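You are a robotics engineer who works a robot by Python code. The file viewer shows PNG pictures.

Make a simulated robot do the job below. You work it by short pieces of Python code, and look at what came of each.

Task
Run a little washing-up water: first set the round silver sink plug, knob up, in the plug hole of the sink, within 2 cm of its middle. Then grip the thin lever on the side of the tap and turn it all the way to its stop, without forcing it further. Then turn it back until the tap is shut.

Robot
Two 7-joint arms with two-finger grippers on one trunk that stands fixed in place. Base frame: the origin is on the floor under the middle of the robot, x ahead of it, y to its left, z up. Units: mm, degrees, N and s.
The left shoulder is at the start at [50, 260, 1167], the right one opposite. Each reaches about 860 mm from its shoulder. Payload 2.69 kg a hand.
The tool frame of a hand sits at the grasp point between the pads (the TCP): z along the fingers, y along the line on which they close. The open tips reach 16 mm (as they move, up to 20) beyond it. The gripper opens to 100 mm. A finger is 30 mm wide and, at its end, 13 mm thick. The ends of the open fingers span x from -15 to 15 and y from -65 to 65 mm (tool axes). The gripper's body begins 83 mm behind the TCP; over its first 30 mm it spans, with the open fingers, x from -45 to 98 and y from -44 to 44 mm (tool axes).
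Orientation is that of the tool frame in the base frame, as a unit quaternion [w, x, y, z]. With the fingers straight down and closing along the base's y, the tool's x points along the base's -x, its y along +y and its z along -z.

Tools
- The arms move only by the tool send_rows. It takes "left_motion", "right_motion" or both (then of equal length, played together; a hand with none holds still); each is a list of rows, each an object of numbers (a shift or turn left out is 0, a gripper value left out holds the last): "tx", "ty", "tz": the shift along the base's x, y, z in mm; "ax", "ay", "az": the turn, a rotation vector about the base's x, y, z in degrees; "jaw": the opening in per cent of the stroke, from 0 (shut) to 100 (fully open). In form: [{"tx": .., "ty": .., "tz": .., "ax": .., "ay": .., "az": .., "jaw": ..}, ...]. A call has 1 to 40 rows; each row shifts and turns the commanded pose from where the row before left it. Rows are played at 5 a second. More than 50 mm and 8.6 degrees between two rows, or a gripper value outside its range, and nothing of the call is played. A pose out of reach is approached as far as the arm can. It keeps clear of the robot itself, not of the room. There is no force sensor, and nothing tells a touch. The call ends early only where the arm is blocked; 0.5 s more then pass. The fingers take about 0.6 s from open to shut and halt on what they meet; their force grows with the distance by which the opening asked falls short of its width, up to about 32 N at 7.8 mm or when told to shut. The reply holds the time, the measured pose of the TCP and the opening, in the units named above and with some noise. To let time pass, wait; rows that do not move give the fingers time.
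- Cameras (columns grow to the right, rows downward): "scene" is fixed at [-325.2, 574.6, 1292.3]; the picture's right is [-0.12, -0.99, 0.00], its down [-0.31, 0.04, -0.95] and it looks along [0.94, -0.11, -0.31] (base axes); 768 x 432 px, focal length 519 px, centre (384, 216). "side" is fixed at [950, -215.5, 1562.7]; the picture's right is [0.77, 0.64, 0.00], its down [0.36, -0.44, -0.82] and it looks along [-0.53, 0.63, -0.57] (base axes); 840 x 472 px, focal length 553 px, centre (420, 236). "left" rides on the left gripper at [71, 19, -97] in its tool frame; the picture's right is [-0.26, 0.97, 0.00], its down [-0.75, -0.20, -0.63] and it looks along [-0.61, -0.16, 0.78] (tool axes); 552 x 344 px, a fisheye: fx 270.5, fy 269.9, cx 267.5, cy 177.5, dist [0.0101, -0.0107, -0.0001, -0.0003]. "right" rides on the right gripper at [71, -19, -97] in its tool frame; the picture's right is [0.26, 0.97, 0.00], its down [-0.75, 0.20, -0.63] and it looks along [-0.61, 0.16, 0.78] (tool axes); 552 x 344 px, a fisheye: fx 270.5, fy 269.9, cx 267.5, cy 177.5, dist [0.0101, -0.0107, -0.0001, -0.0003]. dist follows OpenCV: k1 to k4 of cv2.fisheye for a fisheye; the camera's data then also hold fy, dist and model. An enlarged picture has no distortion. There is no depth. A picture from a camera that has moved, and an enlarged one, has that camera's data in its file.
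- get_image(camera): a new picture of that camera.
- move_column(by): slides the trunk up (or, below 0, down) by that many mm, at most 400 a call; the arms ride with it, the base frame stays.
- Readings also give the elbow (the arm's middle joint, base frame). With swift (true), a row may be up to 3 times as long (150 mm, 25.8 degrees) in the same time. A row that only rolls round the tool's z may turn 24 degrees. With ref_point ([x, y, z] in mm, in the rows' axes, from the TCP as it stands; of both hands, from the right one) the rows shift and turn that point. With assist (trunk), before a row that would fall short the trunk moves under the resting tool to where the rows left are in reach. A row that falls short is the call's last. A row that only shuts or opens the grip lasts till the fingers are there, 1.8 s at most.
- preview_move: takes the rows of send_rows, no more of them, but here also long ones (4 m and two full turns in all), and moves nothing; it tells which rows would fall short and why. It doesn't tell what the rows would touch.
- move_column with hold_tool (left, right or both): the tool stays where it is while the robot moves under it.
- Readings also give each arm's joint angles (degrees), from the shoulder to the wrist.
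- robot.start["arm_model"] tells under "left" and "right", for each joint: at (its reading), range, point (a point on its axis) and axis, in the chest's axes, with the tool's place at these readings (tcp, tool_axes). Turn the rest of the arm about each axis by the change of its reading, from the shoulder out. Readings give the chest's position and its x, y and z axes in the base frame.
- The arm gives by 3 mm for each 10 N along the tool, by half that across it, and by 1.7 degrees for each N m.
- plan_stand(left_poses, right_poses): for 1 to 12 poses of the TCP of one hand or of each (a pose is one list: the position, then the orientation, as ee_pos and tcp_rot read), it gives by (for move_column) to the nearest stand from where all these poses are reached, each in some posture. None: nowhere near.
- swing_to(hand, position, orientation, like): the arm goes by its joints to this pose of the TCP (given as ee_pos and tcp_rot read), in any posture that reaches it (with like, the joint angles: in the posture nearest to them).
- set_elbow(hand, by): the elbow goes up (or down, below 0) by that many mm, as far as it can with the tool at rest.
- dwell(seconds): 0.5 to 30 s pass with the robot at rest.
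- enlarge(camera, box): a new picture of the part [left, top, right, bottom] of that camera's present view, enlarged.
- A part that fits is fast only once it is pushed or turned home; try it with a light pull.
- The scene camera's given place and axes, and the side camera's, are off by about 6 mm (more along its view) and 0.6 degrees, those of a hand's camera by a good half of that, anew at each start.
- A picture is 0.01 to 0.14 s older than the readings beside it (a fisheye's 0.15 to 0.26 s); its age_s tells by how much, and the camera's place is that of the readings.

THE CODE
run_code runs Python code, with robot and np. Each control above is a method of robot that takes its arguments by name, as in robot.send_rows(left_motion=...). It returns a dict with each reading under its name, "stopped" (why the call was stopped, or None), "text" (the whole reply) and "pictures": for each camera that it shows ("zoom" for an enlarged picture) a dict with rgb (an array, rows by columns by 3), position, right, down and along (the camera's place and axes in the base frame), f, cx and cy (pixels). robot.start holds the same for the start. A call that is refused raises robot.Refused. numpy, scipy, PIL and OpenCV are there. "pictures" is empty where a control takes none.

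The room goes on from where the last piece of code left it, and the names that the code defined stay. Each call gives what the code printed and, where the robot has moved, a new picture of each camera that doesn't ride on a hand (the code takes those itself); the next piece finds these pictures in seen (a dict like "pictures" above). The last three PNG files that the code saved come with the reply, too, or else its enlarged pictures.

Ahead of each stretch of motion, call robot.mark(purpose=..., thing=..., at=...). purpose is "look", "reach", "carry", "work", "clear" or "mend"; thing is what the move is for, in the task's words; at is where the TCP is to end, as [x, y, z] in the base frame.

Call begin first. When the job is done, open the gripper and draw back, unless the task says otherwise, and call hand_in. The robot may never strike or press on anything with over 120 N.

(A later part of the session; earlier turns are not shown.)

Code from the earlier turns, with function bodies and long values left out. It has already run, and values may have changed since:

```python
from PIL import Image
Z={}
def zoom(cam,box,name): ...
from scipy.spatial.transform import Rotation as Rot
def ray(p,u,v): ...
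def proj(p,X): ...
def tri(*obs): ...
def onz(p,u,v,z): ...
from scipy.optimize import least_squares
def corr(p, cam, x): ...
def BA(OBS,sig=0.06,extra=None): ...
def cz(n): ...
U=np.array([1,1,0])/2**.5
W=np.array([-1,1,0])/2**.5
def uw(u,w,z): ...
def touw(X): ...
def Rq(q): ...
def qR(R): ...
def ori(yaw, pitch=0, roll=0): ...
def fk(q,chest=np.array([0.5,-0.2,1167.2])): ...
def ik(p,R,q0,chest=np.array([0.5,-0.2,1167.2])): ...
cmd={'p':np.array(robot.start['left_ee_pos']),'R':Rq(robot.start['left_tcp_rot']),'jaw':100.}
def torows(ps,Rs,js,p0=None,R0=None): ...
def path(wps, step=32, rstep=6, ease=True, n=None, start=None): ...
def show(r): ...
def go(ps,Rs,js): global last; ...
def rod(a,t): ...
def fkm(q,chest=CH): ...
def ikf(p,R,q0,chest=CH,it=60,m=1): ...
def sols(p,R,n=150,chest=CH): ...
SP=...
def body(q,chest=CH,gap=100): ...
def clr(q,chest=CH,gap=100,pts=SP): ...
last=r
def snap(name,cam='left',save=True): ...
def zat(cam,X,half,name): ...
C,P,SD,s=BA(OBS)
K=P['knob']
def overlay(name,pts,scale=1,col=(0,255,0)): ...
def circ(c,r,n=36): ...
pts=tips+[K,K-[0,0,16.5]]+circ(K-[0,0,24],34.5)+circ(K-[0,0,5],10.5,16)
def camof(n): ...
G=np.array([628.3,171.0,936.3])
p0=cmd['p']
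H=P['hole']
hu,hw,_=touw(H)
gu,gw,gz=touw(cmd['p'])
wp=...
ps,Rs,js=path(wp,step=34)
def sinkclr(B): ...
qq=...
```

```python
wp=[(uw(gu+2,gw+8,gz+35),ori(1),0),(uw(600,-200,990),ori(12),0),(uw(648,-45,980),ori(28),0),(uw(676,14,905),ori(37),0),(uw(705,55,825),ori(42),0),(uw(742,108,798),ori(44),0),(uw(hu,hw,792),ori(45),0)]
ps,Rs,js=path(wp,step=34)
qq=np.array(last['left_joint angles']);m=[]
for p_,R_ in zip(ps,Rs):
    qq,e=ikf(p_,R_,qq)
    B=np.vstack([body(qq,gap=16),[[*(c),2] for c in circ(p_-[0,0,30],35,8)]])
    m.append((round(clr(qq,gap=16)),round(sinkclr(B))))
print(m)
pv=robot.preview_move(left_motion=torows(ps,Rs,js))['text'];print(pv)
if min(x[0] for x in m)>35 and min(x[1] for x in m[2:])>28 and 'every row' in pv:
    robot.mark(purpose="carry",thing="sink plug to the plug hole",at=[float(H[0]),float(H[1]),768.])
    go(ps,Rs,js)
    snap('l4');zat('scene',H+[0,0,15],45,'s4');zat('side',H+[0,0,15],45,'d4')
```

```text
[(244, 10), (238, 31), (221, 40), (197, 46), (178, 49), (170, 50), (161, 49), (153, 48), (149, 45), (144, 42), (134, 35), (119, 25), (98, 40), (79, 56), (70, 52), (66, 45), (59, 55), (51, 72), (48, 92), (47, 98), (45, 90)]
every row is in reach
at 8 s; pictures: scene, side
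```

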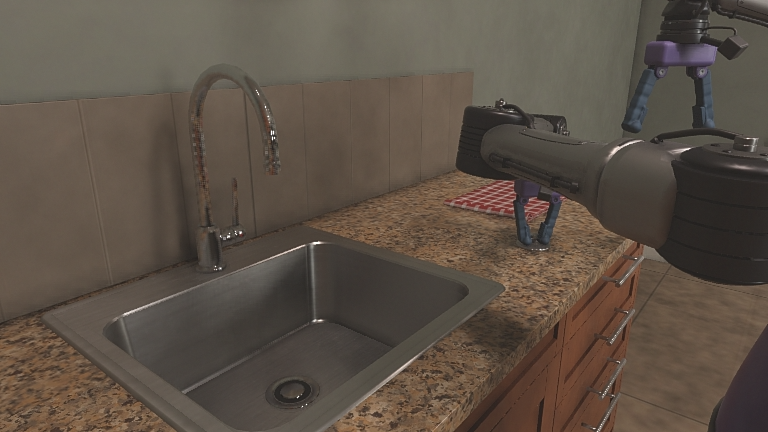

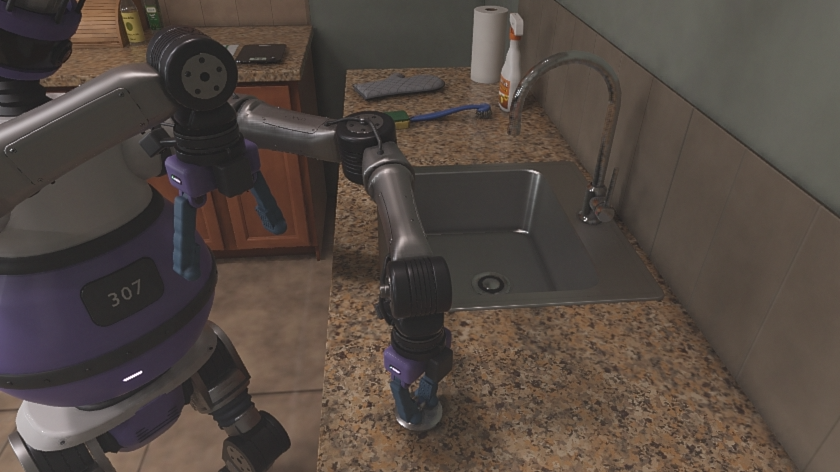

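```python
wp=[(uw(gu+2,gw+8,gz+35),ori(1),0),(uw(600,-200,990),ori(12),0),(uw(652,-32,982),ori(28),0),(uw(678,22,905),ori(37),0),(uw(705,58,825),ori(42),0),(uw(742,108,798),ori(44),0),(uw(hu,hw,792),ori(45),0)]
ps,Rs,js=path(wp,step=34)
qq=np.array(last['left_joint angles']);m=[]
for p_,R_ in zip(ps,Rs):
    qq,e=ikf(p_,R_,qq)
    B=np.vstack([body(qq,gap=16),[[*(c),2] for c in circ(p_-[0,0,30],35,8)]])
    m.append((round(clr(qq,gap=16)),round(sinkclr(B))))
print(m)
if min(x[0] for x in m)>35 and min(x[1] for x in m[2:])>25:
    robot.mark(purpose="carry",thing="sink plug to the plug hole",at=[float(H[0]),float(H[1]),768.])
    go(ps,Rs,js)
    snap('l4');zat('scene',H+[0,0,15],45,'s4');zat('side',H+[0,0,15],45,'d4')
```

```text
[(244, 10), (238, 32), (220, 40), (196, 46), (178, 50), (169, 50), (161, 49), (153, 48), (149, 47), (143, 44), (132, 42), (113, 35), (93, 45), (75, 61), (66, 55), (64, 45), (59, 53), (52, 72), (48, 92), (47, 98), (45, 90)]
None t 13.0 pos [441.7, 655.0, 791.2] uw [775.48 150.83 791.2 ] rot [-0.001, -0.38, 0.925, 0.001] gap 15.9
 q [79.2, 71.8, -108.9, 60.7, -78.1, 63.2, -148.6] elbow [169.1, 567.2, 1135.4] chest [-0.3, 0.3, 1165.1] right [441.3, 51.4, 1185.1]
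 err [ 0.02  0.91 -0.8 ] [ 0.06  0.15 -0.33]
s4 [246, 337, 336, 427] expected at [387.73 218.77]
d4 [446, 233, 536, 323] expected at [422.04 237.47]
at 13 s; pictures: scene, side, l4.png, s4.png, d4.png
```

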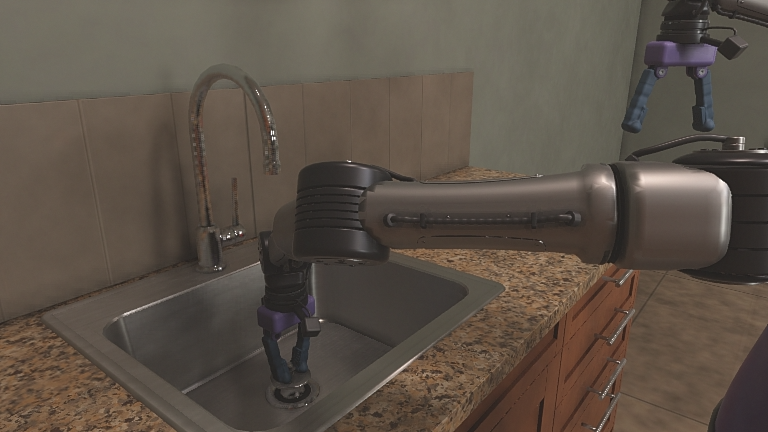

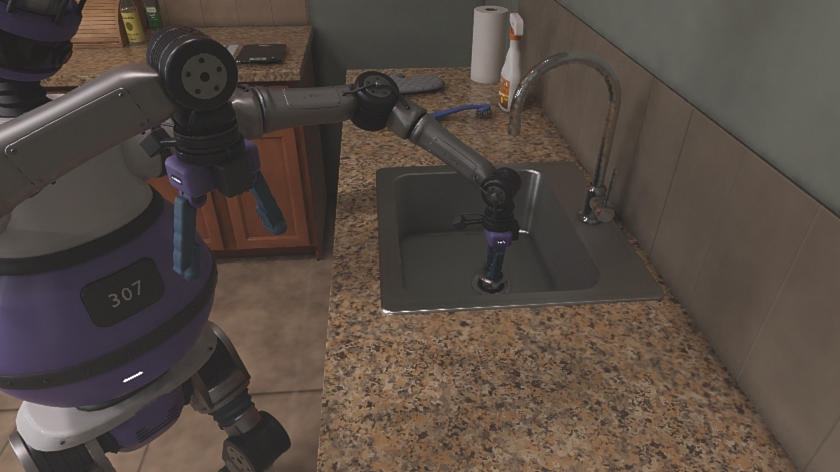

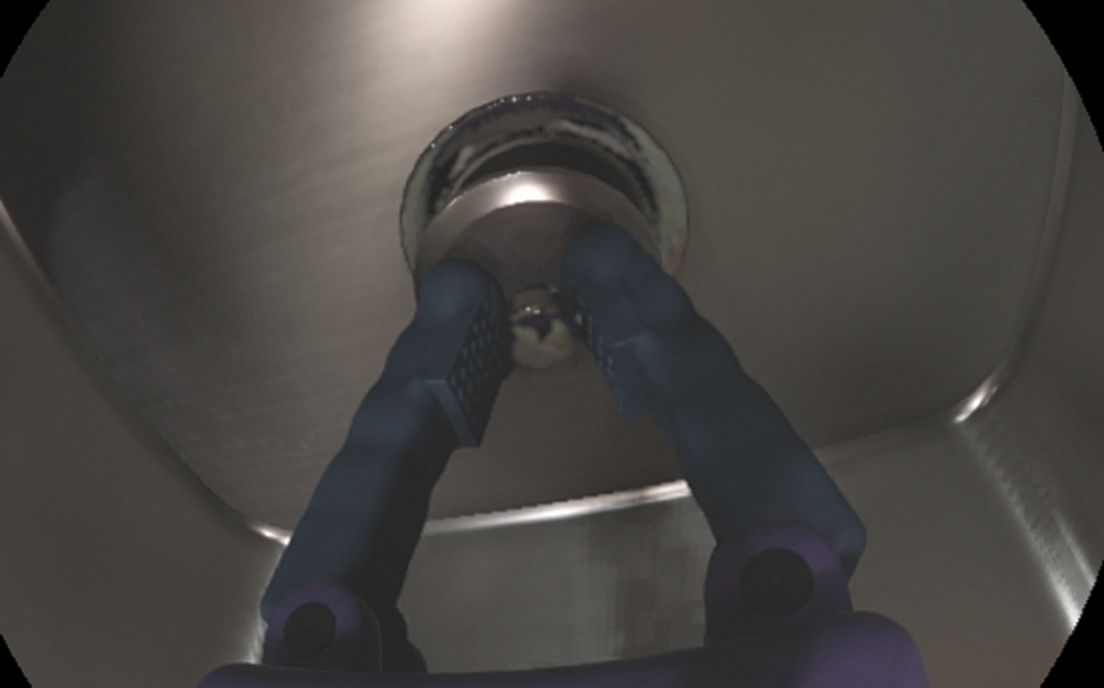

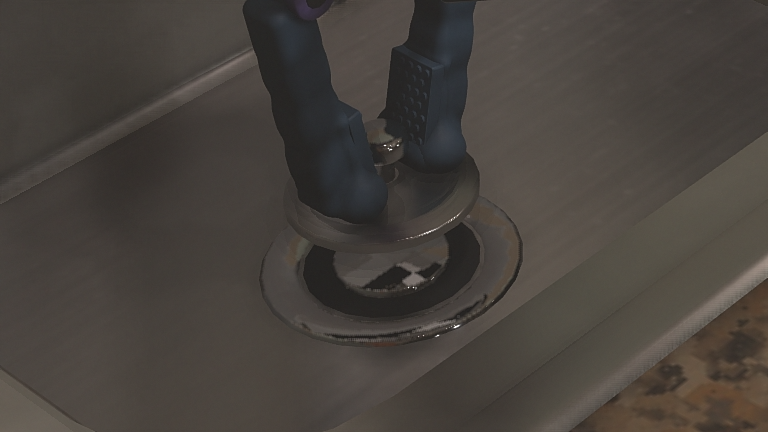

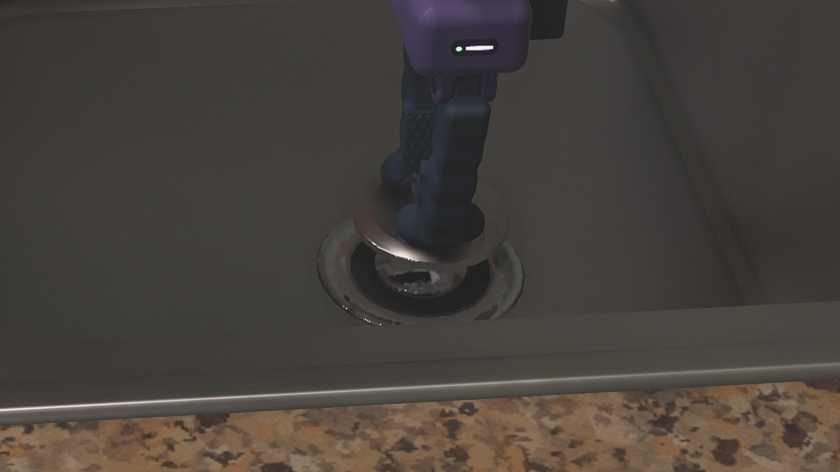

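```python
def fitcirc(obs,c0,r0):
    def f(x):
        r=[]
        for n,pts in obs:
            p=cz(n)
            for u,v in pts:
                X=onz(p,u,v,x[2]);r.append(np.linalg.norm((X-x[:3])[:2])-x[3])
        return np.array(r)
    s=least_squares(f,np.r_[c0,r0]);return s.x,np.abs(s.fun).max()
ring=fitcirc([('s4',[(260,276),(523,250),(385,344),(300,330),(470,320),(500,208),(275,237)]),('d4',[(317,262),(524,272),(340,308),(505,310),(335,226)])],H,46)
disc=fitcirc([('s4',[(284,203),(480,184),(370,251),(310,238),(445,228),(472,158)]),('d4',[(354,220),(510,226),(435,265),(380,252),(490,255)])],H+[0,0,25],34)
print(ring,disc,last['left_ee_pos'])
ring2=fitcirc([('l4',[(x/2,y/2) for x,y in[(401,222),(430,146),(480,106),(545,92),(620,113),(670,162),(689,215),(678,268),(412,268)]])],H,46);print(ring2)
p=cz('l4')
def fitfixed(n,pts,r,c0):
    p=cz(n)
    def f(x): return np.array([np.linalg.norm((onz(p,u,v,x[2])-x)[:2])-r for u,v in pts])
    s=least_squares(f,c0);return s.x,abs(s.fun).max()
print(fitfixed('l4',[(x/2,y/2) for x,y in[(401,222),(430,146),(480,106),(545,92),(620,113),(670,162),(689,215),(678,268),(412,268)]],ring[0][3],H))
print('plug on the counter',fitcirc([('s2_plug',[(263,295),(496,315),(400,351),(320,338),(470,341)]),('d2_plug',[(548,315),(420,420),(500,396),(340,395),(520,248)])],K-[0,0,24],34))
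print('knob now',tri((cz('s4'),381,130),(cz('l4'),271,170)))
```

```text
(array([441.83, 653.57, 734.47,  45.75]), np.float64(1.02950086354452)) (array([443.5 , 655.96, 762.95,  34.3 ]), np.float64(1.2864304009426064)) [441.7, 655.0, 791.2]
(array([375.42, 613.81, 890.67,   0.  ]), np.float64(8.137456593788118e-07))
(array([439.92, 655.22, 736.67]), np.float64(0.537995867926071))
plug on the counter (array([627.18, 172.11, 907.55,  34.26]), np.float64(0.7893854317928799))
knob now (array([443.1 , 654.82, 787.1 ]), [0.4, 0.4])
at 13 s; pictures: none, as the robot has not moved
```

```python
G2=cmd['p']+np.array([-2.2,-1.2,0]);G2[2]=766.0
robot.mark(purpose="carry",thing="sink plug into the plug hole",at=[float(x) for x in G2])
p0=cmd['p']
ps=[p0+(G2-p0)*t for t in(.35,.68,.88,1.0)]
go(ps,[ori(45)]*4,[0]*4)
snap('l5');zat('scene',H+[0,0,15],36,'s5');zat('side',H+[0,0,15],36,'d5')
```

```text
None t 14.1 pos [439.4, 652.2, 765.3] uw [771.88 150.47 765.3 ] rot [-0.001, -0.38, 0.925, 0.002] gap 15.9
 q [75.5, 70.2, -108.9, 58.8, -76.5, 59.9, -149.4] elbow [173.4, 566.1, 1129.6] chest [-0.3, 0.3, 1165.1] right [441.3, 51.5, 1185.1]
 err [-0.08 -0.69 -0.7 ] [ 0.17  0.19 -0.33]
s5 [255, 346, 327, 418] expected at [388.67 219.45]
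d5 [455, 242, 527, 314] expected at [422.66 237.92]
at 14 s; pictures: scene, side, l5.png, s5.png, d5.png
```

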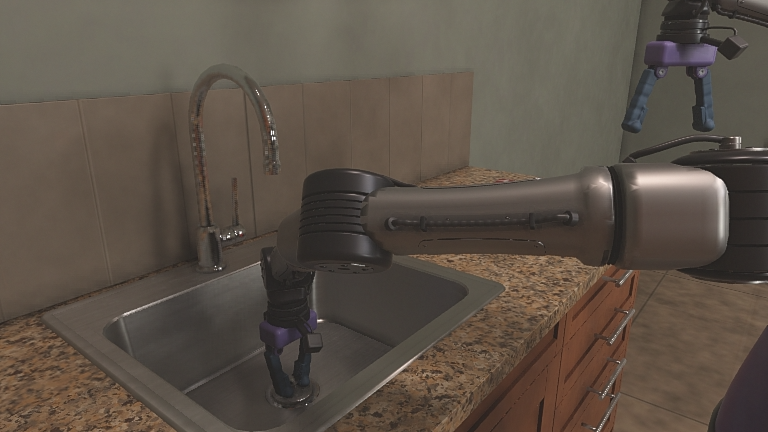

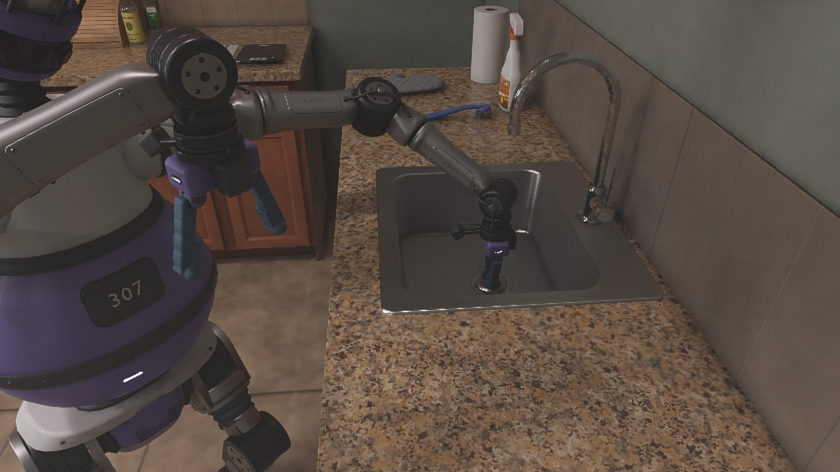

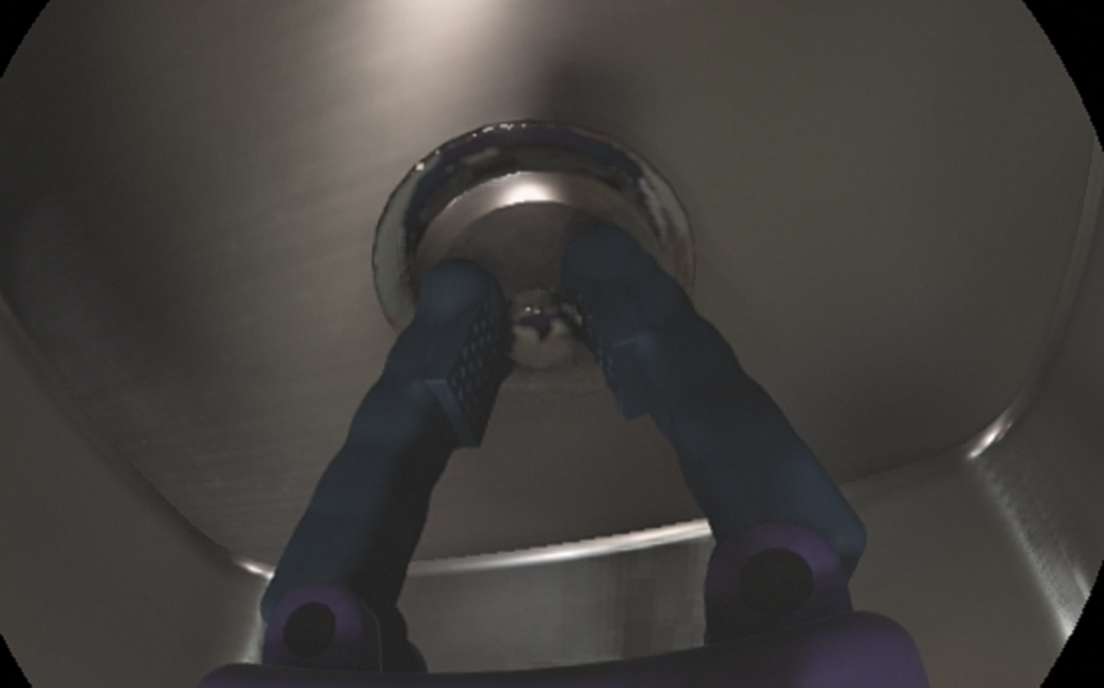

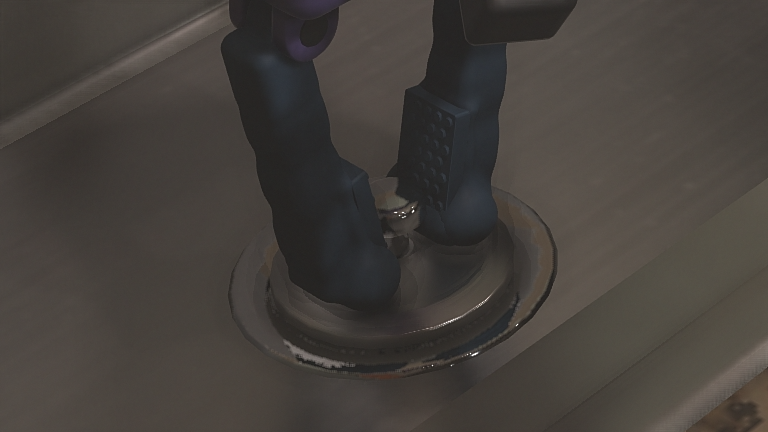

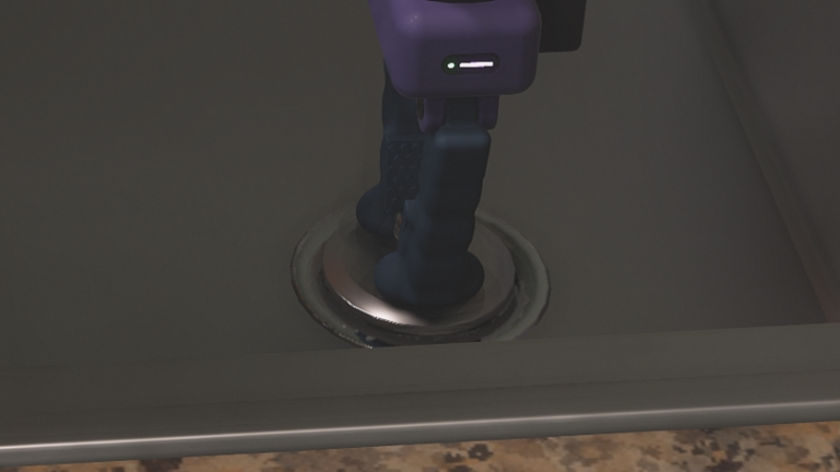

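```python
G3=cmd['p']+np.array([0.3,0.3,-3.0])
robot.mark(purpose="carry",thing="sink plug into the plug hole",at=[float(x) for x in G3])
go([G3],[ori(45)],[0])
snap('l6');zat('scene',H+[0,0,15],36,'s6')
```

```text
None t 14.8 pos [438.6, 652.7, 764.4] uw [771.67 151.39 764.4 ] rot [-0.001, -0.381, 0.925, 0.0] gap 15.9
 q [75.2, 70.0, -108.8, 58.3, -76.1, 59.8, -149.8] elbow [173.6, 562.4, 1126.0] chest [-0.7, -0.1, 1165.2] right [440.9, 51.1, 1185.3]
 err [-1.18 -0.49  1.4 ] [-0.04  0.11 -0.23]
s6 [255, 346, 327, 418] expected at [388.67 219.45]
at 15 s; pictures: scene, side, l6.png, s6.png
```

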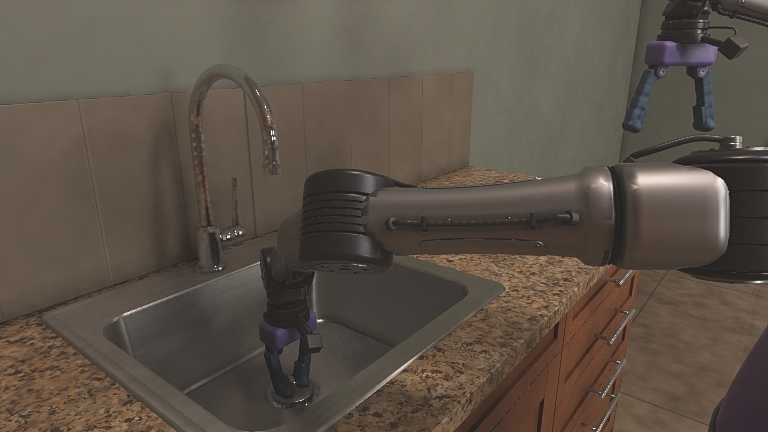

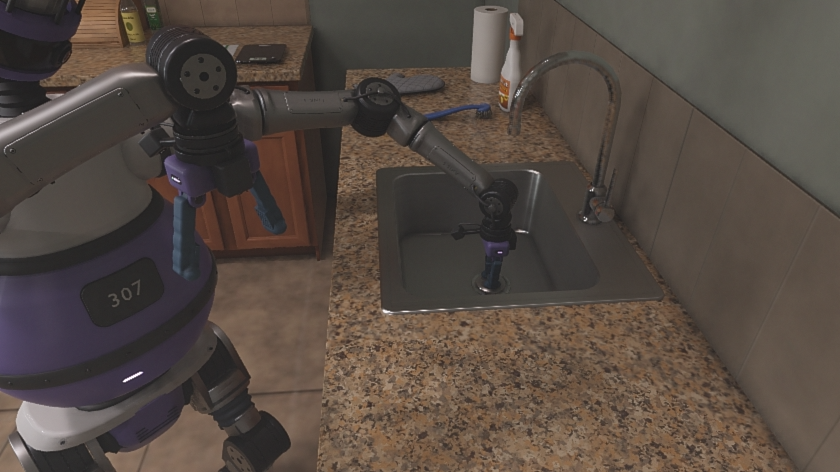

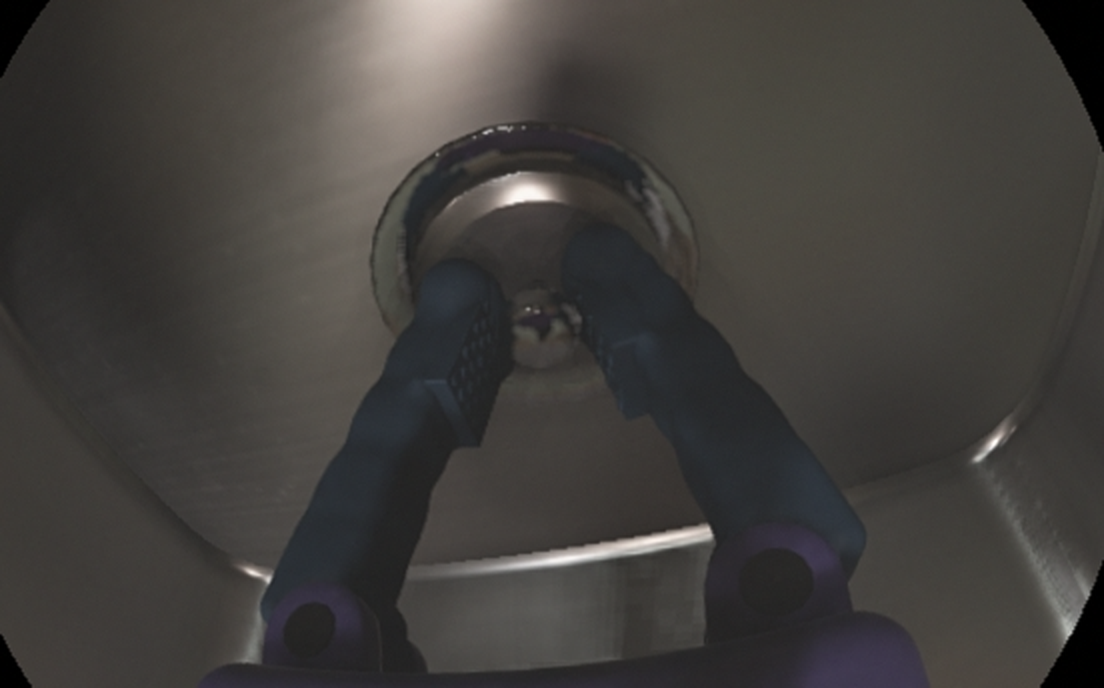

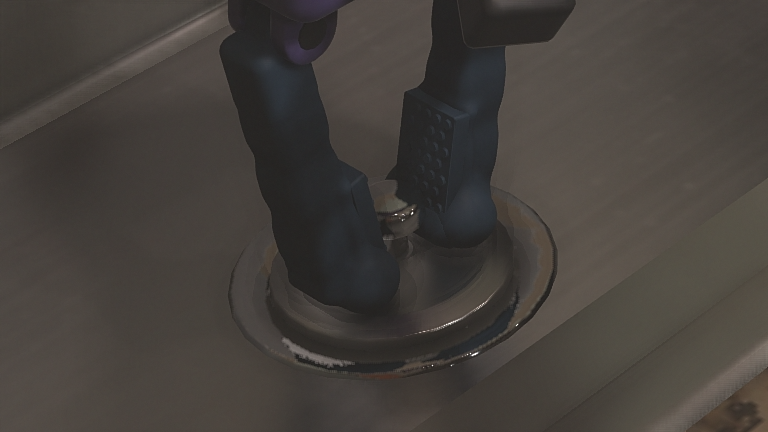

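```python
LT,LB=P['levtop'],P['levbase'];print(touw(LT),touw(LB),touw(P['red']))
print('spout',touw(tri((cz('s_big'),315,131),(cz('d_big'),394,163))[0]),'col',touw(tri((cz('s_tap'),305,217),(cz('d_tap'),407,182))[0]))
ld=(LT-LB)/np.linalg.norm(LT-LB)
GP=LT-ld*24
HUB=LB-ld*17
STREAM=np.array([uw(790,150,z) for z in np.linspace(760,1112,25)])
qn=np.array(last['left_joint angles'])
for hd in(55,62,70,76):
  for pt in(55,70,85):
    R_=ori(hd,pt);out=[]
    for like in([75,63,-70,57,-140,55,-117],[100,62,-114,57,-130,48,-104]):
        qq,e=ikf(GP,R_,like)
        Rb=Rot.from_rotvec(U*np.radians(30));qb,eb=ikf(HUB+Rb.apply(GP-HUB),Rb*R_,qq)
        Ra=Rot.from_rotvec(-W*np.radians(40));qa,ea=ikf(HUB+Ra.apply(GP-HUB),Ra*R_,qq)
        out.append(f"{qq.round(0)} e{e:.0f} sp{clr(qq,gap=30,pts=SP[:25]):.0f} st{clr(qq,gap=30,pts=STREAM):.0f} | B e{eb:.0f} q4 {qb[3]:.0f} q5 {qb[4]:.0f} q7 {qb[6]:.0f} st{clr(qb,gap=10,pts=STREAM):.0f} | A e{ea:.0f} q5 {qa[4]:.0f} st{clr(qa,gap=10,pts=STREAM):.0f} sink{sinkclr(body(qa,gap=10)):.0f}")
    print(hd,pt);[print('   ',o) for o in out]
print(touw(HUB+Rb.apply(GP-HUB)),touw(HUB+Ra.apply(GP-HUB)))
```

```text
[ 981.59   83.92 1061.64] [980.87  89.34 973.37] [964.21  91.56 957.68]
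spout [ 790.59  149.45 1112.23] col [981.64 150.81 988.72]
55 55
    [  79.   61.  -71.   51. -143.   57. -123.] e0 sp4 st16 | B e0 q4 38 q5 -159 q7 -132 st81 | A e49 q5 -163 st57 sink58
    [ 101.   60. -114.   51. -126.   49. -113.] e0 sp5 st23 | B e0 q4 38 q5 -134 q7 -122 st82 | A e49 q5 -163 st57 sink58
55 70
    [  74.   64.  -75.   60. -163.   51. -102.] e0 sp13 st15 | B e0 q4 51 q5 -161 q7 -107 st69 | A e67 q5 -163 st81 sink2
    [  99.   63. -118.   60. -152.   47.  -88.] e0 sp14 st16 | B e0 q4 51 q5 -155 q7 -103 st70 | A e67 q5 -163 st81 sink2
55 85
    [ 107.   55. -146.   59. -163.   50.  -58.] e10 sp32 st31 | B e11 q4 52 q5 -163 q7 -81 st70 | A e53 q5 -163 st68 sink-29
    [ 107.   55. -146.   59. -163.   50.  -58.] e10 sp32 st31 | B e11 q4 52 q5 -163 q7 -81 st70 | A e53 q5 -163 st68 sink-29
62 55
    [  80.   57.  -72.   47. -147.   61. -118.] e0 sp17 st27 | B e0 q4 30 q5 -162 q7 -126 st95 | A e32 q5 -163 st57 sink53
    [ 100.   56. -114.   47. -127.   54. -108.] e0 sp17 st35 | B e0 q4 30 q5 -134 q7 -118 st95 | A e32 q5 -163 st57 sink53
62 70
    [  78.   61.  -81.   56. -163.   58.  -98.] e0 sp28 st30 | B e0 q4 44 q5 -161 q7 -103 st81 | A e46 q5 -163 st76 sink7
    [  98.   59. -118.   56. -150.   53.  -86.] e0 sp29 st33 | B e0 q4 44 q5 -154 q7 -99 st81 | A e46 q5 -163 st76 sink7
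62 85
    [ 102.   54. -140.   57. -163.   56.  -60.] e0 sp42 st43 | B e1 q4 48 q5 -163 q7 -77 st74 | A e32 q5 -163 st68 sink-29
    [ 102.   54. -140.   57. -163.   56.  -60.] e0 sp42 st43 | B e1 q4 48 q5 -163 q7 -77 st74 | A e32 q5 -163 st68 sink-29
70 55
    [  82.   52.  -72.   40. -151.   66. -113.] e0 sp35 st44 | B e2 q4 7 q5 -162 q7 -121 st108 | A e12 q5 -163 st54 sink51
    [  98.   51. -114.   40. -126.   59. -104.] e0 sp35 st50 | B e2 q4 7 q5 -131 q7 -119 st108 | A e12 q5 -163 st54 sink51
70 70
    [  81.   55.  -84.   49. -163.   64.  -95.] e0 sp44 st46 | B e0 q4 33 q5 -162 q7 -101 st96 | A e22 q5 -163 st70 sink12
    [  96.   53. -118.   49. -147.   60.  -85.] e0 sp46 st49 | B e0 q4 32 q5 -152 q7 -97 st96 | A e22 q5 -163 st70 sink12
70 85
    [  93.   52. -124.   50. -162.   63.  -68.] e0 sp57 st57 | B e0 q4 37 q5 -163 q7 -81 st86 | A e16 q5 -163 st73 sink-28
    [  93.   52. -124.   50. -163.   63.  -68.] e0 sp57 st57 | B e0 q4 37 q5 -163 q7 -81 st86 | A e16 q5 -163 st73 sink-28
76 55
    [  83.   47.  -72.   32. -154.   68. -110.] e0 sp51 st59 | B e19 q4 3 q5 -158 q7 -116 st110 | A e0 q5 -162 st54 sink51
    [  96.   46. -113.   32. -125.   62. -103.] e0 sp52 st64 | B e20 q4 3 q5 -117 q7 -115 st109 | A e0 q5 -162 st54 sink51
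76 70
    [  82.   50.  -85.   42. -163.   67.  -93.] e0 sp59 st61 | B e0 q4 11 q5 -162 q7 -101 st107 | A e4 q5 -163 st66 sink17
    [  95.   49. -118.   42. -144.   63.  -84.] e0 sp61 st64 | B e0 q4 11 q5 -148 q7 -100 st107 | A e4 q5 -163 st66 sink17
76 85
    [  89.   48. -117.   42. -162.   67.  -71.] e0 sp71 st71 | B e0 q4 21 q5 -163 q7 -84 st96 | A e0 q5 -163 st72 sink-14
    [  90.   47. -121.   42. -159.   67.  -70.] e0 sp71 st72 | B e0 q4 21 q5 -163 q7 -84 st96 | A e0 q5 -163 st72 sink-14
[ 981.4    45.42 1024.3 ] [ 928.99   85.39 1019.1 ]
at 15 s; pictures: none, as the robot has not moved
```

```python
RG=ori(64,60);zg=RG.apply([0,0,1])
PRE=GP-zg*62
def fromw(u,w,z,R_): return uw(u,w,z)+R_.apply([0,0,205])
p0=cmd['p']
wp=[(p0+[0,0,26],ori(45),36),(fromw(728,88,1018,ori(48,10)),ori(48,10),36),(fromw(706,36,1075,ori(55,32)),ori(55,32),35),(fromw(722,12,1145,ori(61,52)),ori(61,52),34),(PRE,RG,34)]
ps,Rs,js=path(wp,step=34,rstep=5.5,start=(p0,ori(45),36))
qq=np.array(last['left_joint angles'])
for p_,R_ in zip(ps,Rs):
    qq,e=ikf(p_,R_,qq)
    print(touw(p_).round(0),qq.round(0),round(e,1),'tap',round(clr(qq,gap=36)),'sink',round(sinkclr(body(qq,gap=36))))
print(robot.preview_move(left_motion=torows(ps+[GP],Rs+[RG],js+[34]))['text'])
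```

```text
[773. 151. 776.] [  77.   71. -109.   60.  -77.   61. -149.] 0.0 tap 59 sink 92
[772. 149. 794.] [  80.   73. -109.   64.  -80.   62. -146.] 0.0 tap 47 sink 95
[764. 116. 806.] [  83.   74. -110.   73.  -88.   60. -134.] 0.0 tap 40 sink 93
[765.  89. 818.] [  85.   74. -110.   77.  -95.   59. -124.] 0.0 tap 43 sink 86
[775.  79. 834.] [  87.   73. -110.   79. -101.   59. -118.] 0.0 tap 42 sink 89
[786.  71. 851.] [  89.   73. -110.   81. -107.   60. -112.] 0.0 tap 43 sink 84
[797.  64. 870.] [  90.   73. -110.   83. -113.   61. -107.] 0.0 tap 48 sink 76
[808.  57. 891.] [  92.   72. -110.   84. -118.   63. -103.] 0.0 tap 55 sink 70
[819.  53. 914.] [  94.   72. -109.   85. -123.   65.  -99.] 0.0 tap 63 sink 69
[832.  51. 942.] [  96.   71. -109.   85. -127.   67.  -97.] 0.0 tap 69 sink 65
[848.  52. 971.] [  98.   71. -108.   84. -131.   70.  -96.] 0.0 tap 67 sink 68
[ 864.   55. 1000.] [  99.   70. -108.   83. -135.   71.  -96.] 0.0 tap 58 sink 82
[ 882.   57. 1025.] [ 100.   68. -108.   80. -138.   71.  -95.] 0.0 tap 55 sink 101
[ 904.   61. 1047.] [ 101.   66. -108.   75. -140.   70.  -96.] 0.0 tap 55 sink 109
[ 922.   66. 1062.] [ 102.   64. -108.   71. -141.   69.  -97.] 0.0 tap 52 sink 91
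[ 931.   68. 1069.] [ 102.   64. -108.   68. -142.   68.  -97.] 0.0 tap 44 sink 82
every row is in reach
at 15 s; pictures: scene, side
```

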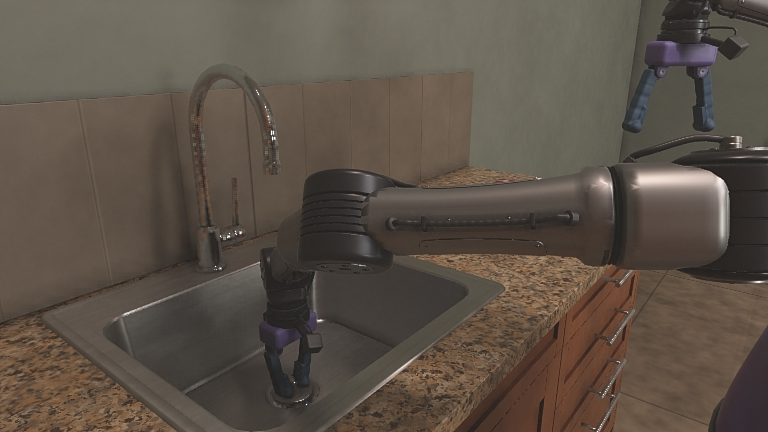

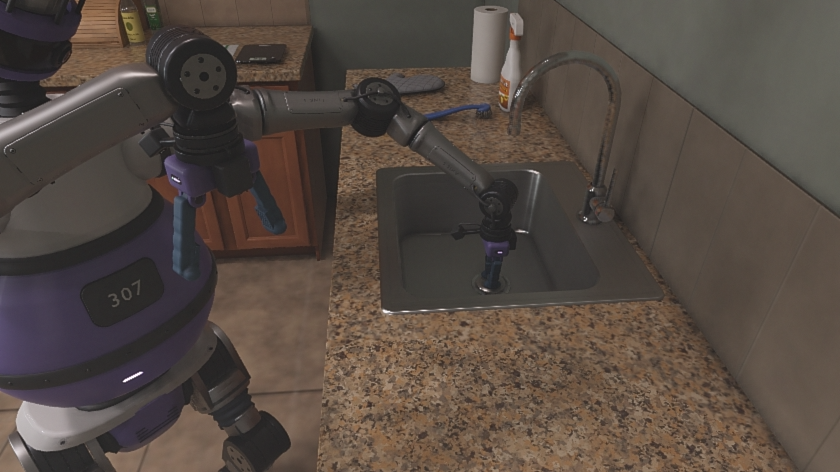

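```python
robot.mark(purpose="clear",thing="sink plug",at=[float(x) for x in p0+[0,0,30]])
go([p0,p0+[0,0,13],p0+[0,0,30]],[ori(45)]*3,[36,36,36])
zat('scene',H+[0,0,15],36,'s7')
ps,Rs,js=path(wp[1:],step=34,rstep=5.5)
qq=np.array(last['left_joint angles']);m=[]
for p_,R_ in zip(ps,Rs):
    qq,e=ikf(p_,R_,qq);m.append((round(clr(qq,gap=36)),round(sinkclr(body(qq,gap=36)))))
print(m)
if min(min(x) for x in m)>30 and last['left_finger_gap']>30:
    robot.mark(purpose="reach",thing="thin lever of the tap",at=[float(x) for x in GP])
    go(ps,Rs,js)
    snap('l8');zat('scene',H+[0,0,15],36,'s8_plug')
```

```text
None t 16.3 pos [438.4, 652.2, 793.2] uw [771.17 151.18 793.2 ] rot [0.0, -0.382, 0.924, 0.0] gap 35.5
 q [78.8, 72.7, -107.8, 61.8, -78.9, 63.5, -148.0] elbow [165.7, 567.9, 1136.7] chest [-0.3, 0.4, 1165.1] right [441.4, 51.6, 1185.2]
 err [-1.38 -0.99  0.2 ] [ 0.    0.   -0.08]
s7 [255, 346, 327, 418] expected at [388.67 219.45]
[(45, 99), (42, 93), (43, 86), (42, 89), (44, 84), (48, 76), (54, 71), (62, 69), (69, 65), (67, 68), (58, 82), (55, 101), (55, 110), (52, 91), (44, 82)]
None t 19.6 pos [609.4, 704.5, 1070.9] uw [ 929.07   67.25 1070.9 ] rot [0.423, -0.46, 0.734, 0.265] gap 34.3
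 q [99.6, 63.8, -104.5, 68.4, -143.1, 69.0, -97.9] elbow [213.6, 547.5, 1193.3] chest [0.1, -0.1, 1169.2] right [441.3, 51.4, 1185.1]
 err [-0.63 -1.57  2.21] [-0.09  0.03  0.15]
s8_plug [255, 346, 327, 418] expected at [388.67 219.45]
at 20 s; pictures: scene, side, s7.png, l8.png, s8_plug.png
```

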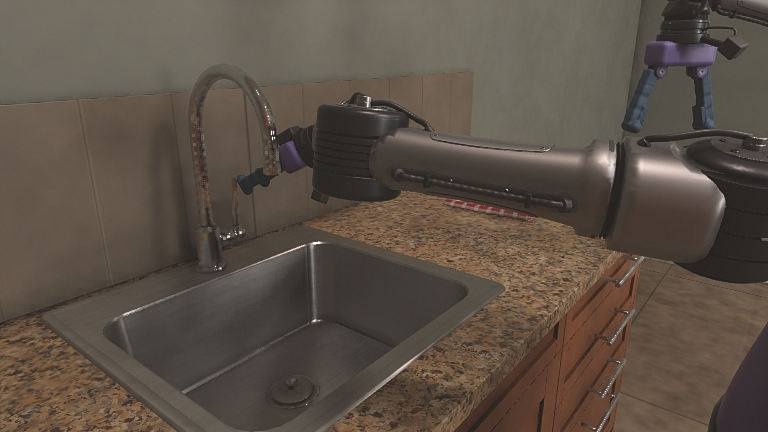

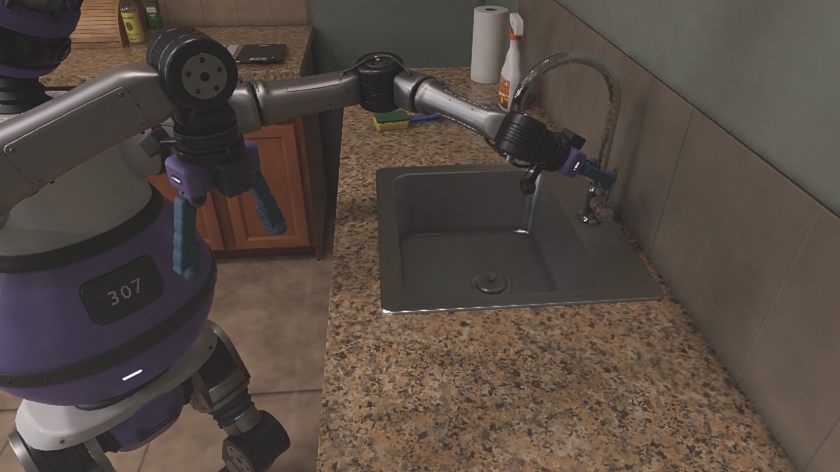

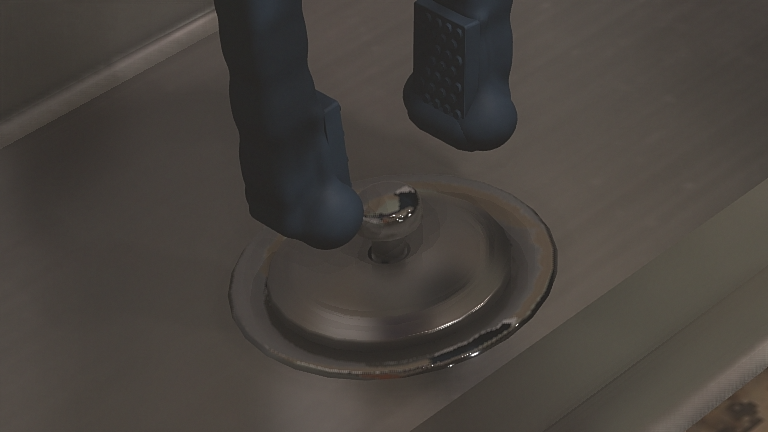

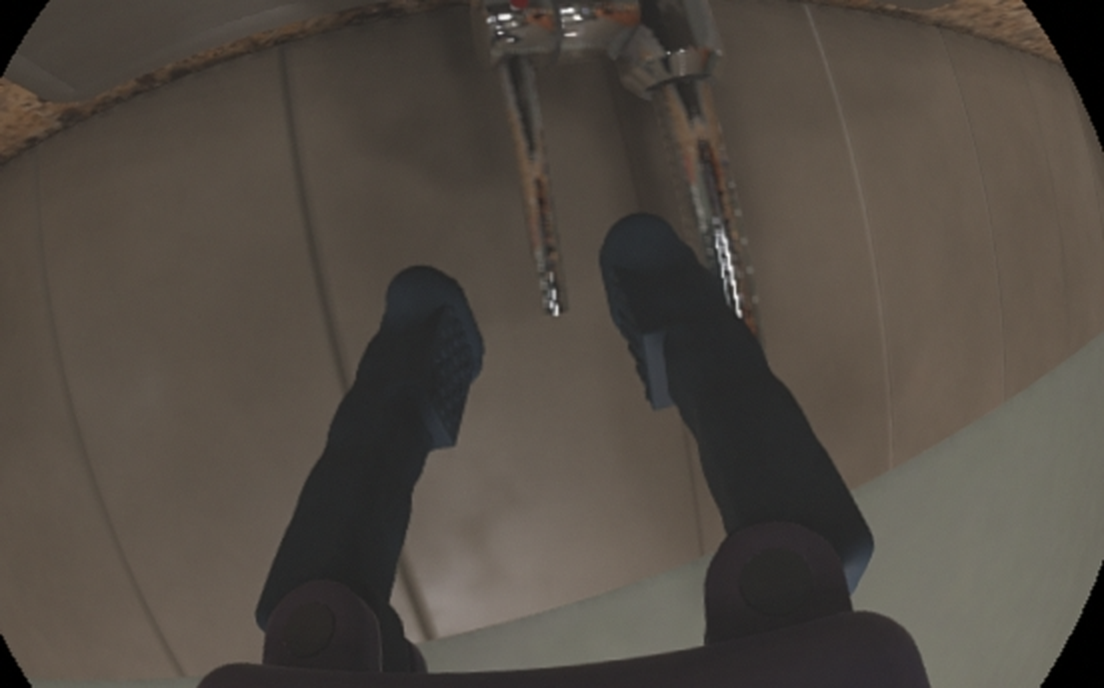

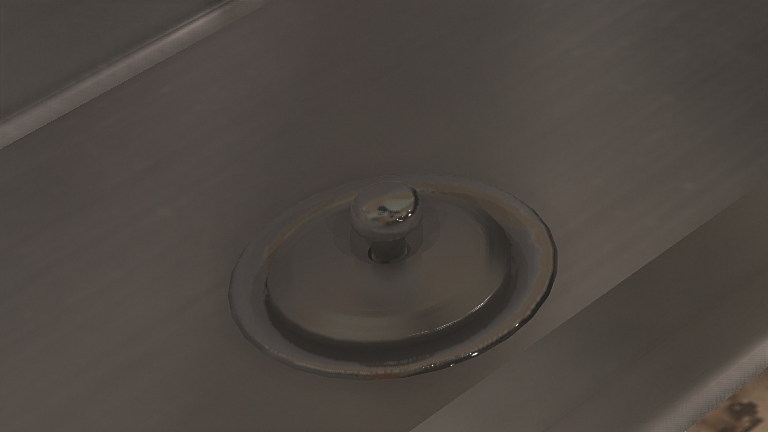

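```python
z=zoom('left',[215,0,375,175],'l8_lev');print(proj(cz('l8_lev'),LT),proj(cz('l8_lev'),LB),proj(cz('l8_lev'),P['red']))
z=zoom('left',[235,0,325,50],'l8_hub');print(proj(cz('l8_hub'),LB),proj(cz('l8_hub'),P['red']))
zoom("scene",[165,160,295,290],"s8_tap");
```

```text
l8_lev (552, 552, 3) {'position': array([ 541.7,  604.6, 1058.5]), 'right': array([-0.81,  0.54,  0.22]), 'down': array([ 0.11, -0.24,  0.97]), 'along': array([0.57, 0.81, 0.14]), 'f': 677.1, 'cx': 185.4, 'cy': 558.0, 'age_s': 0.238}
[205.6  474.43] [150.06 114.92] [154.96  -3.92]
l8_hub (552, 552, 3) {'position': array([ 541.7,  604.6, 1058.5]), 'right': array([-0.81,  0.54,  0.22]), 'down': array([ 0.11, -0.24,  0.97]), 'along': array([0.57, 0.81, 0.14]), 'f': 1397.2, 'cx': 197.5, 'cy': 1180.1, 'age_s': 0.238}
[124.57 265.8 ] [134.69  20.58]
s8_tap (432, 768, 3) {'position': array([-325.2,  574.6, 1292.3]), 'right': array([-0.12, -0.99,  0.  ]), 'down': array([-0.31,  0.04, -0.95]), 'along': array([ 0.94, -0.11, -0.31]), 'f': 1725.1, 'cx': 895.8, 'cy': 186.1, 'age_s': 0.046}
at 20 s; pictures: l8_lev.png, l8_hub.png, s8_tap.png
```

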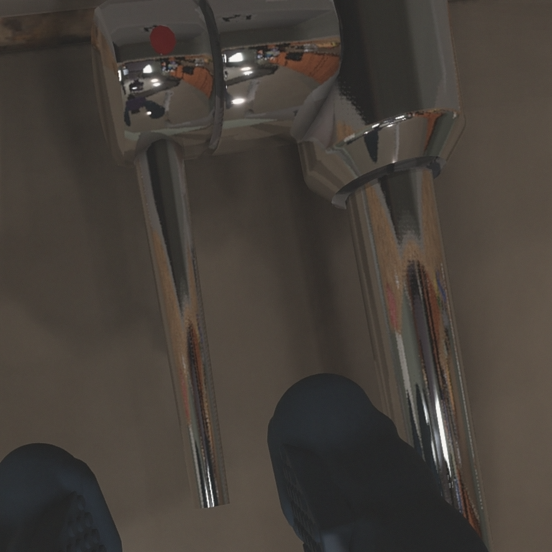

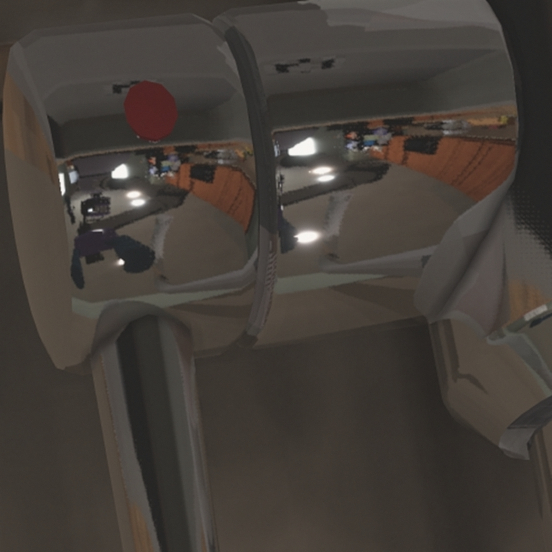

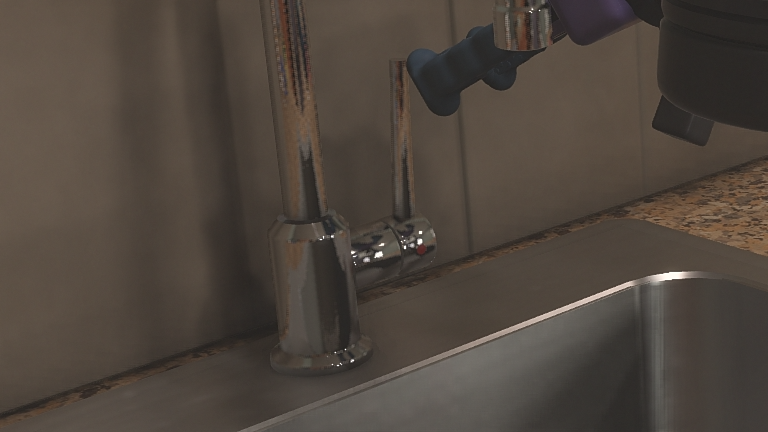

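```python
r=robot.get_image(camera='left');print(r['text']);Z['l9']=r['pictures']['left']
print(proj(cz('l9'),LT)*2,proj(Z['l9'],LT)*2)
Image.fromarray(Z['l9']['rgb']).resize((1104,688),Image.LANCZOS).save('l9.png')
T=np.array(r['left_ee_pos']) if 'left_ee_pos' in r else np.array(last['left_ee_pos']);R=Rq(last['left_tcp_rot'])
balls=[T+R.apply([x,s_*23.5,12.5]) for x in(-8.5,8.5) for s_ in(-1,1)]
zat('scene',T+zg*20,30,'s9');zat('side',T+zg*20,35,'d9')
for n in('s9','d9'):overlay(n,balls+[LT,LB])
```

```text
taken
[551.06 288.72] [549.48 285.03]
s9 [221, 150, 281, 210] expected at [385.83 222.47]
d9 [565, 137, 635, 207] expected at [422.76 238.64]
at 20 s; pictures: d9.png, s9_o.png, d9_o.png
```

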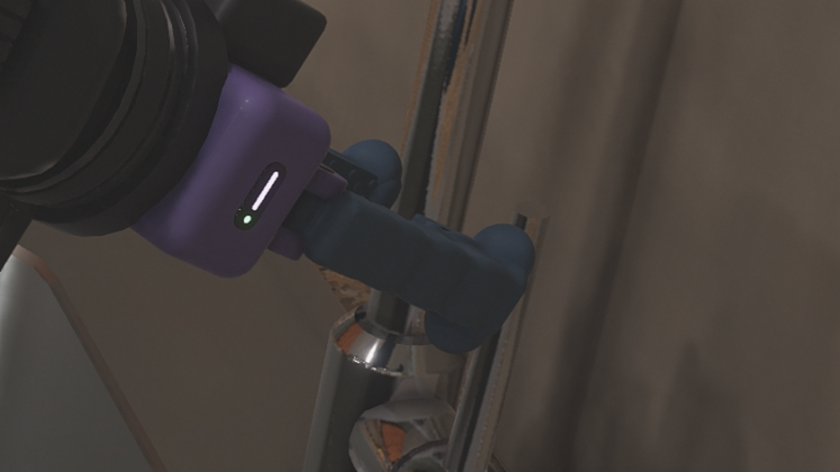

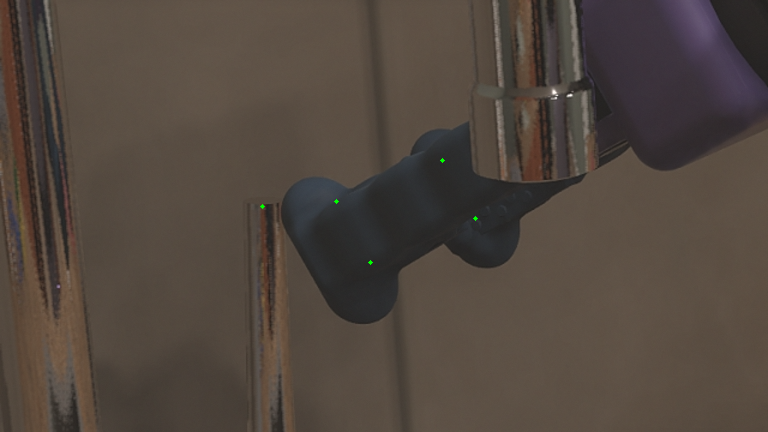

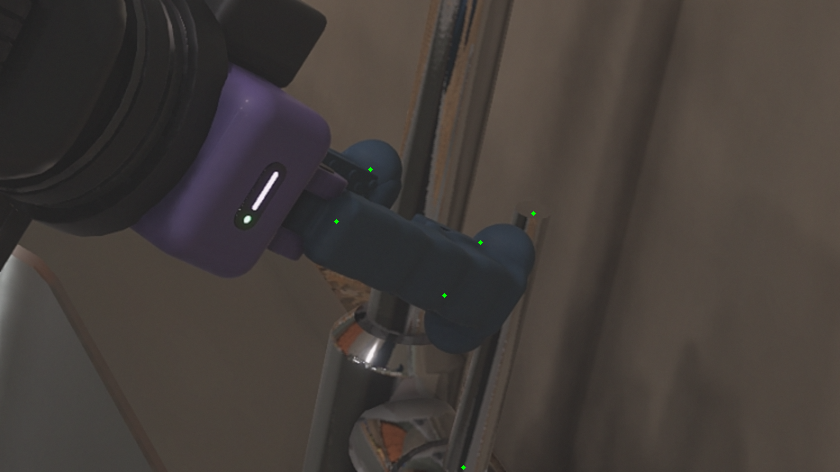

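```python
s9,d9=cz('s9'),cz('d9')
bl={'Lup':tri((s9,317,211),(d9,372,170)),'Rup':tri((s9,440,161),(d9,502,255)),'Rlo':tri((s9,487,235),(d9,456,320))}
for k,(X,e) in bl.items():print(k,X,e,'tool',R.inv().apply(X-T))
lt=tri((s9,263,203),(d9,533,215));print('lever top',lt,touw(lt[0]))
l8=cz('l8_lev')
for nm,X,px in[('top',LT,(213,504)),('red',P['red'],(163,40)),('base',LB,(158,150))]:
    o,d=ray(l8,*px);Y=o+d*((X-o)@d);print(nm,'shift',Y-X,'uw',touw(Y-X),'tool',R.inv().apply(Y-X))
```

```text
Lup [ 593.86  732.8  1069.85] [0.1, 0.1] tool [-8.47 26.33 16.69]
Rup [ 643.7   708.97 1069.97] [0.3, 0.3] tool [ -8.71 -28.91  16.89]
Rlo [ 638.67  698.13 1051.78] [0.3, 0.3] tool [ 13.02 -29.12  15.67]
lever top (array([ 635.17,  752.87, 1061.91]), [0.6, 0.6]) [ 981.49   83.23 1061.91]
top shift [-0.51 -0.35  7.96] uw [-0.61  0.11  7.96] tool [-6.62  0.3  -4.46]
red shift [1.96 3.2  6.81] uw [3.65 0.88 6.81] tool [-7.76 -0.37 -0.19]
base shift [1.37 2.59 6.98] uw [2.8  0.86 6.98] tool [-7.5  -0.11 -0.97]
at 20 s; pictures: none, as the robot has not moved
```

```python
OFF=R.apply([-4,0.7,-3.3]);print(OFF)
GP2=GP+OFF
robot.mark(purpose="reach",thing="thin lever of the tap",at=[float(x) for x in GP2])
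p0=cmd['p'];tg=GP2-np.array([-0.3,-0.8,1.0])
ps=[p0+(tg-p0)*t for t in(.2,.5,.77,.93,1.0)]
go(ps,[RG]*5,[32,30,28,27,26])
snap('l10');zoom('left',[200,60,350,210],'l10_lev');zat('side',GP,35,'d10')
```

```text
[-1.   -0.46  5.12]
None t 21.2 pos [632.4, 756.5, 1042.0] uw [ 982.1    87.75 1042.  ] rot [0.423, -0.459, 0.735, 0.264] gap 25.9
 q [94.1, 57.6, -104.1, 49.7, -139.5, 57.0, -102.7] elbow [245.1, 528.6, 1179.0] chest [-0.0, -0.0, 1169.2] right [441.2, 51.4, 1185.2]
 err [-0.47  1.83  0.2 ] [-0.16  0.06 -0.04]
l10_lev (552, 552, 3) {'position': array([ 563.2,  654. , 1030.5]), 'right': array([-0.81,  0.54,  0.22]), 'down': array([ 0.11, -0.24,  0.97]), 'along': array([0.58, 0.81, 0.13]), 'f': 906.3, 'cx': 246.7, 'cy': 436.9, 'age_s': 0.241}
d10 [578, 144, 648, 214] expected at [425.83 237.37]
at 21 s; pictures: scene, side, l10.png, l10_lev.png, d10.png
```

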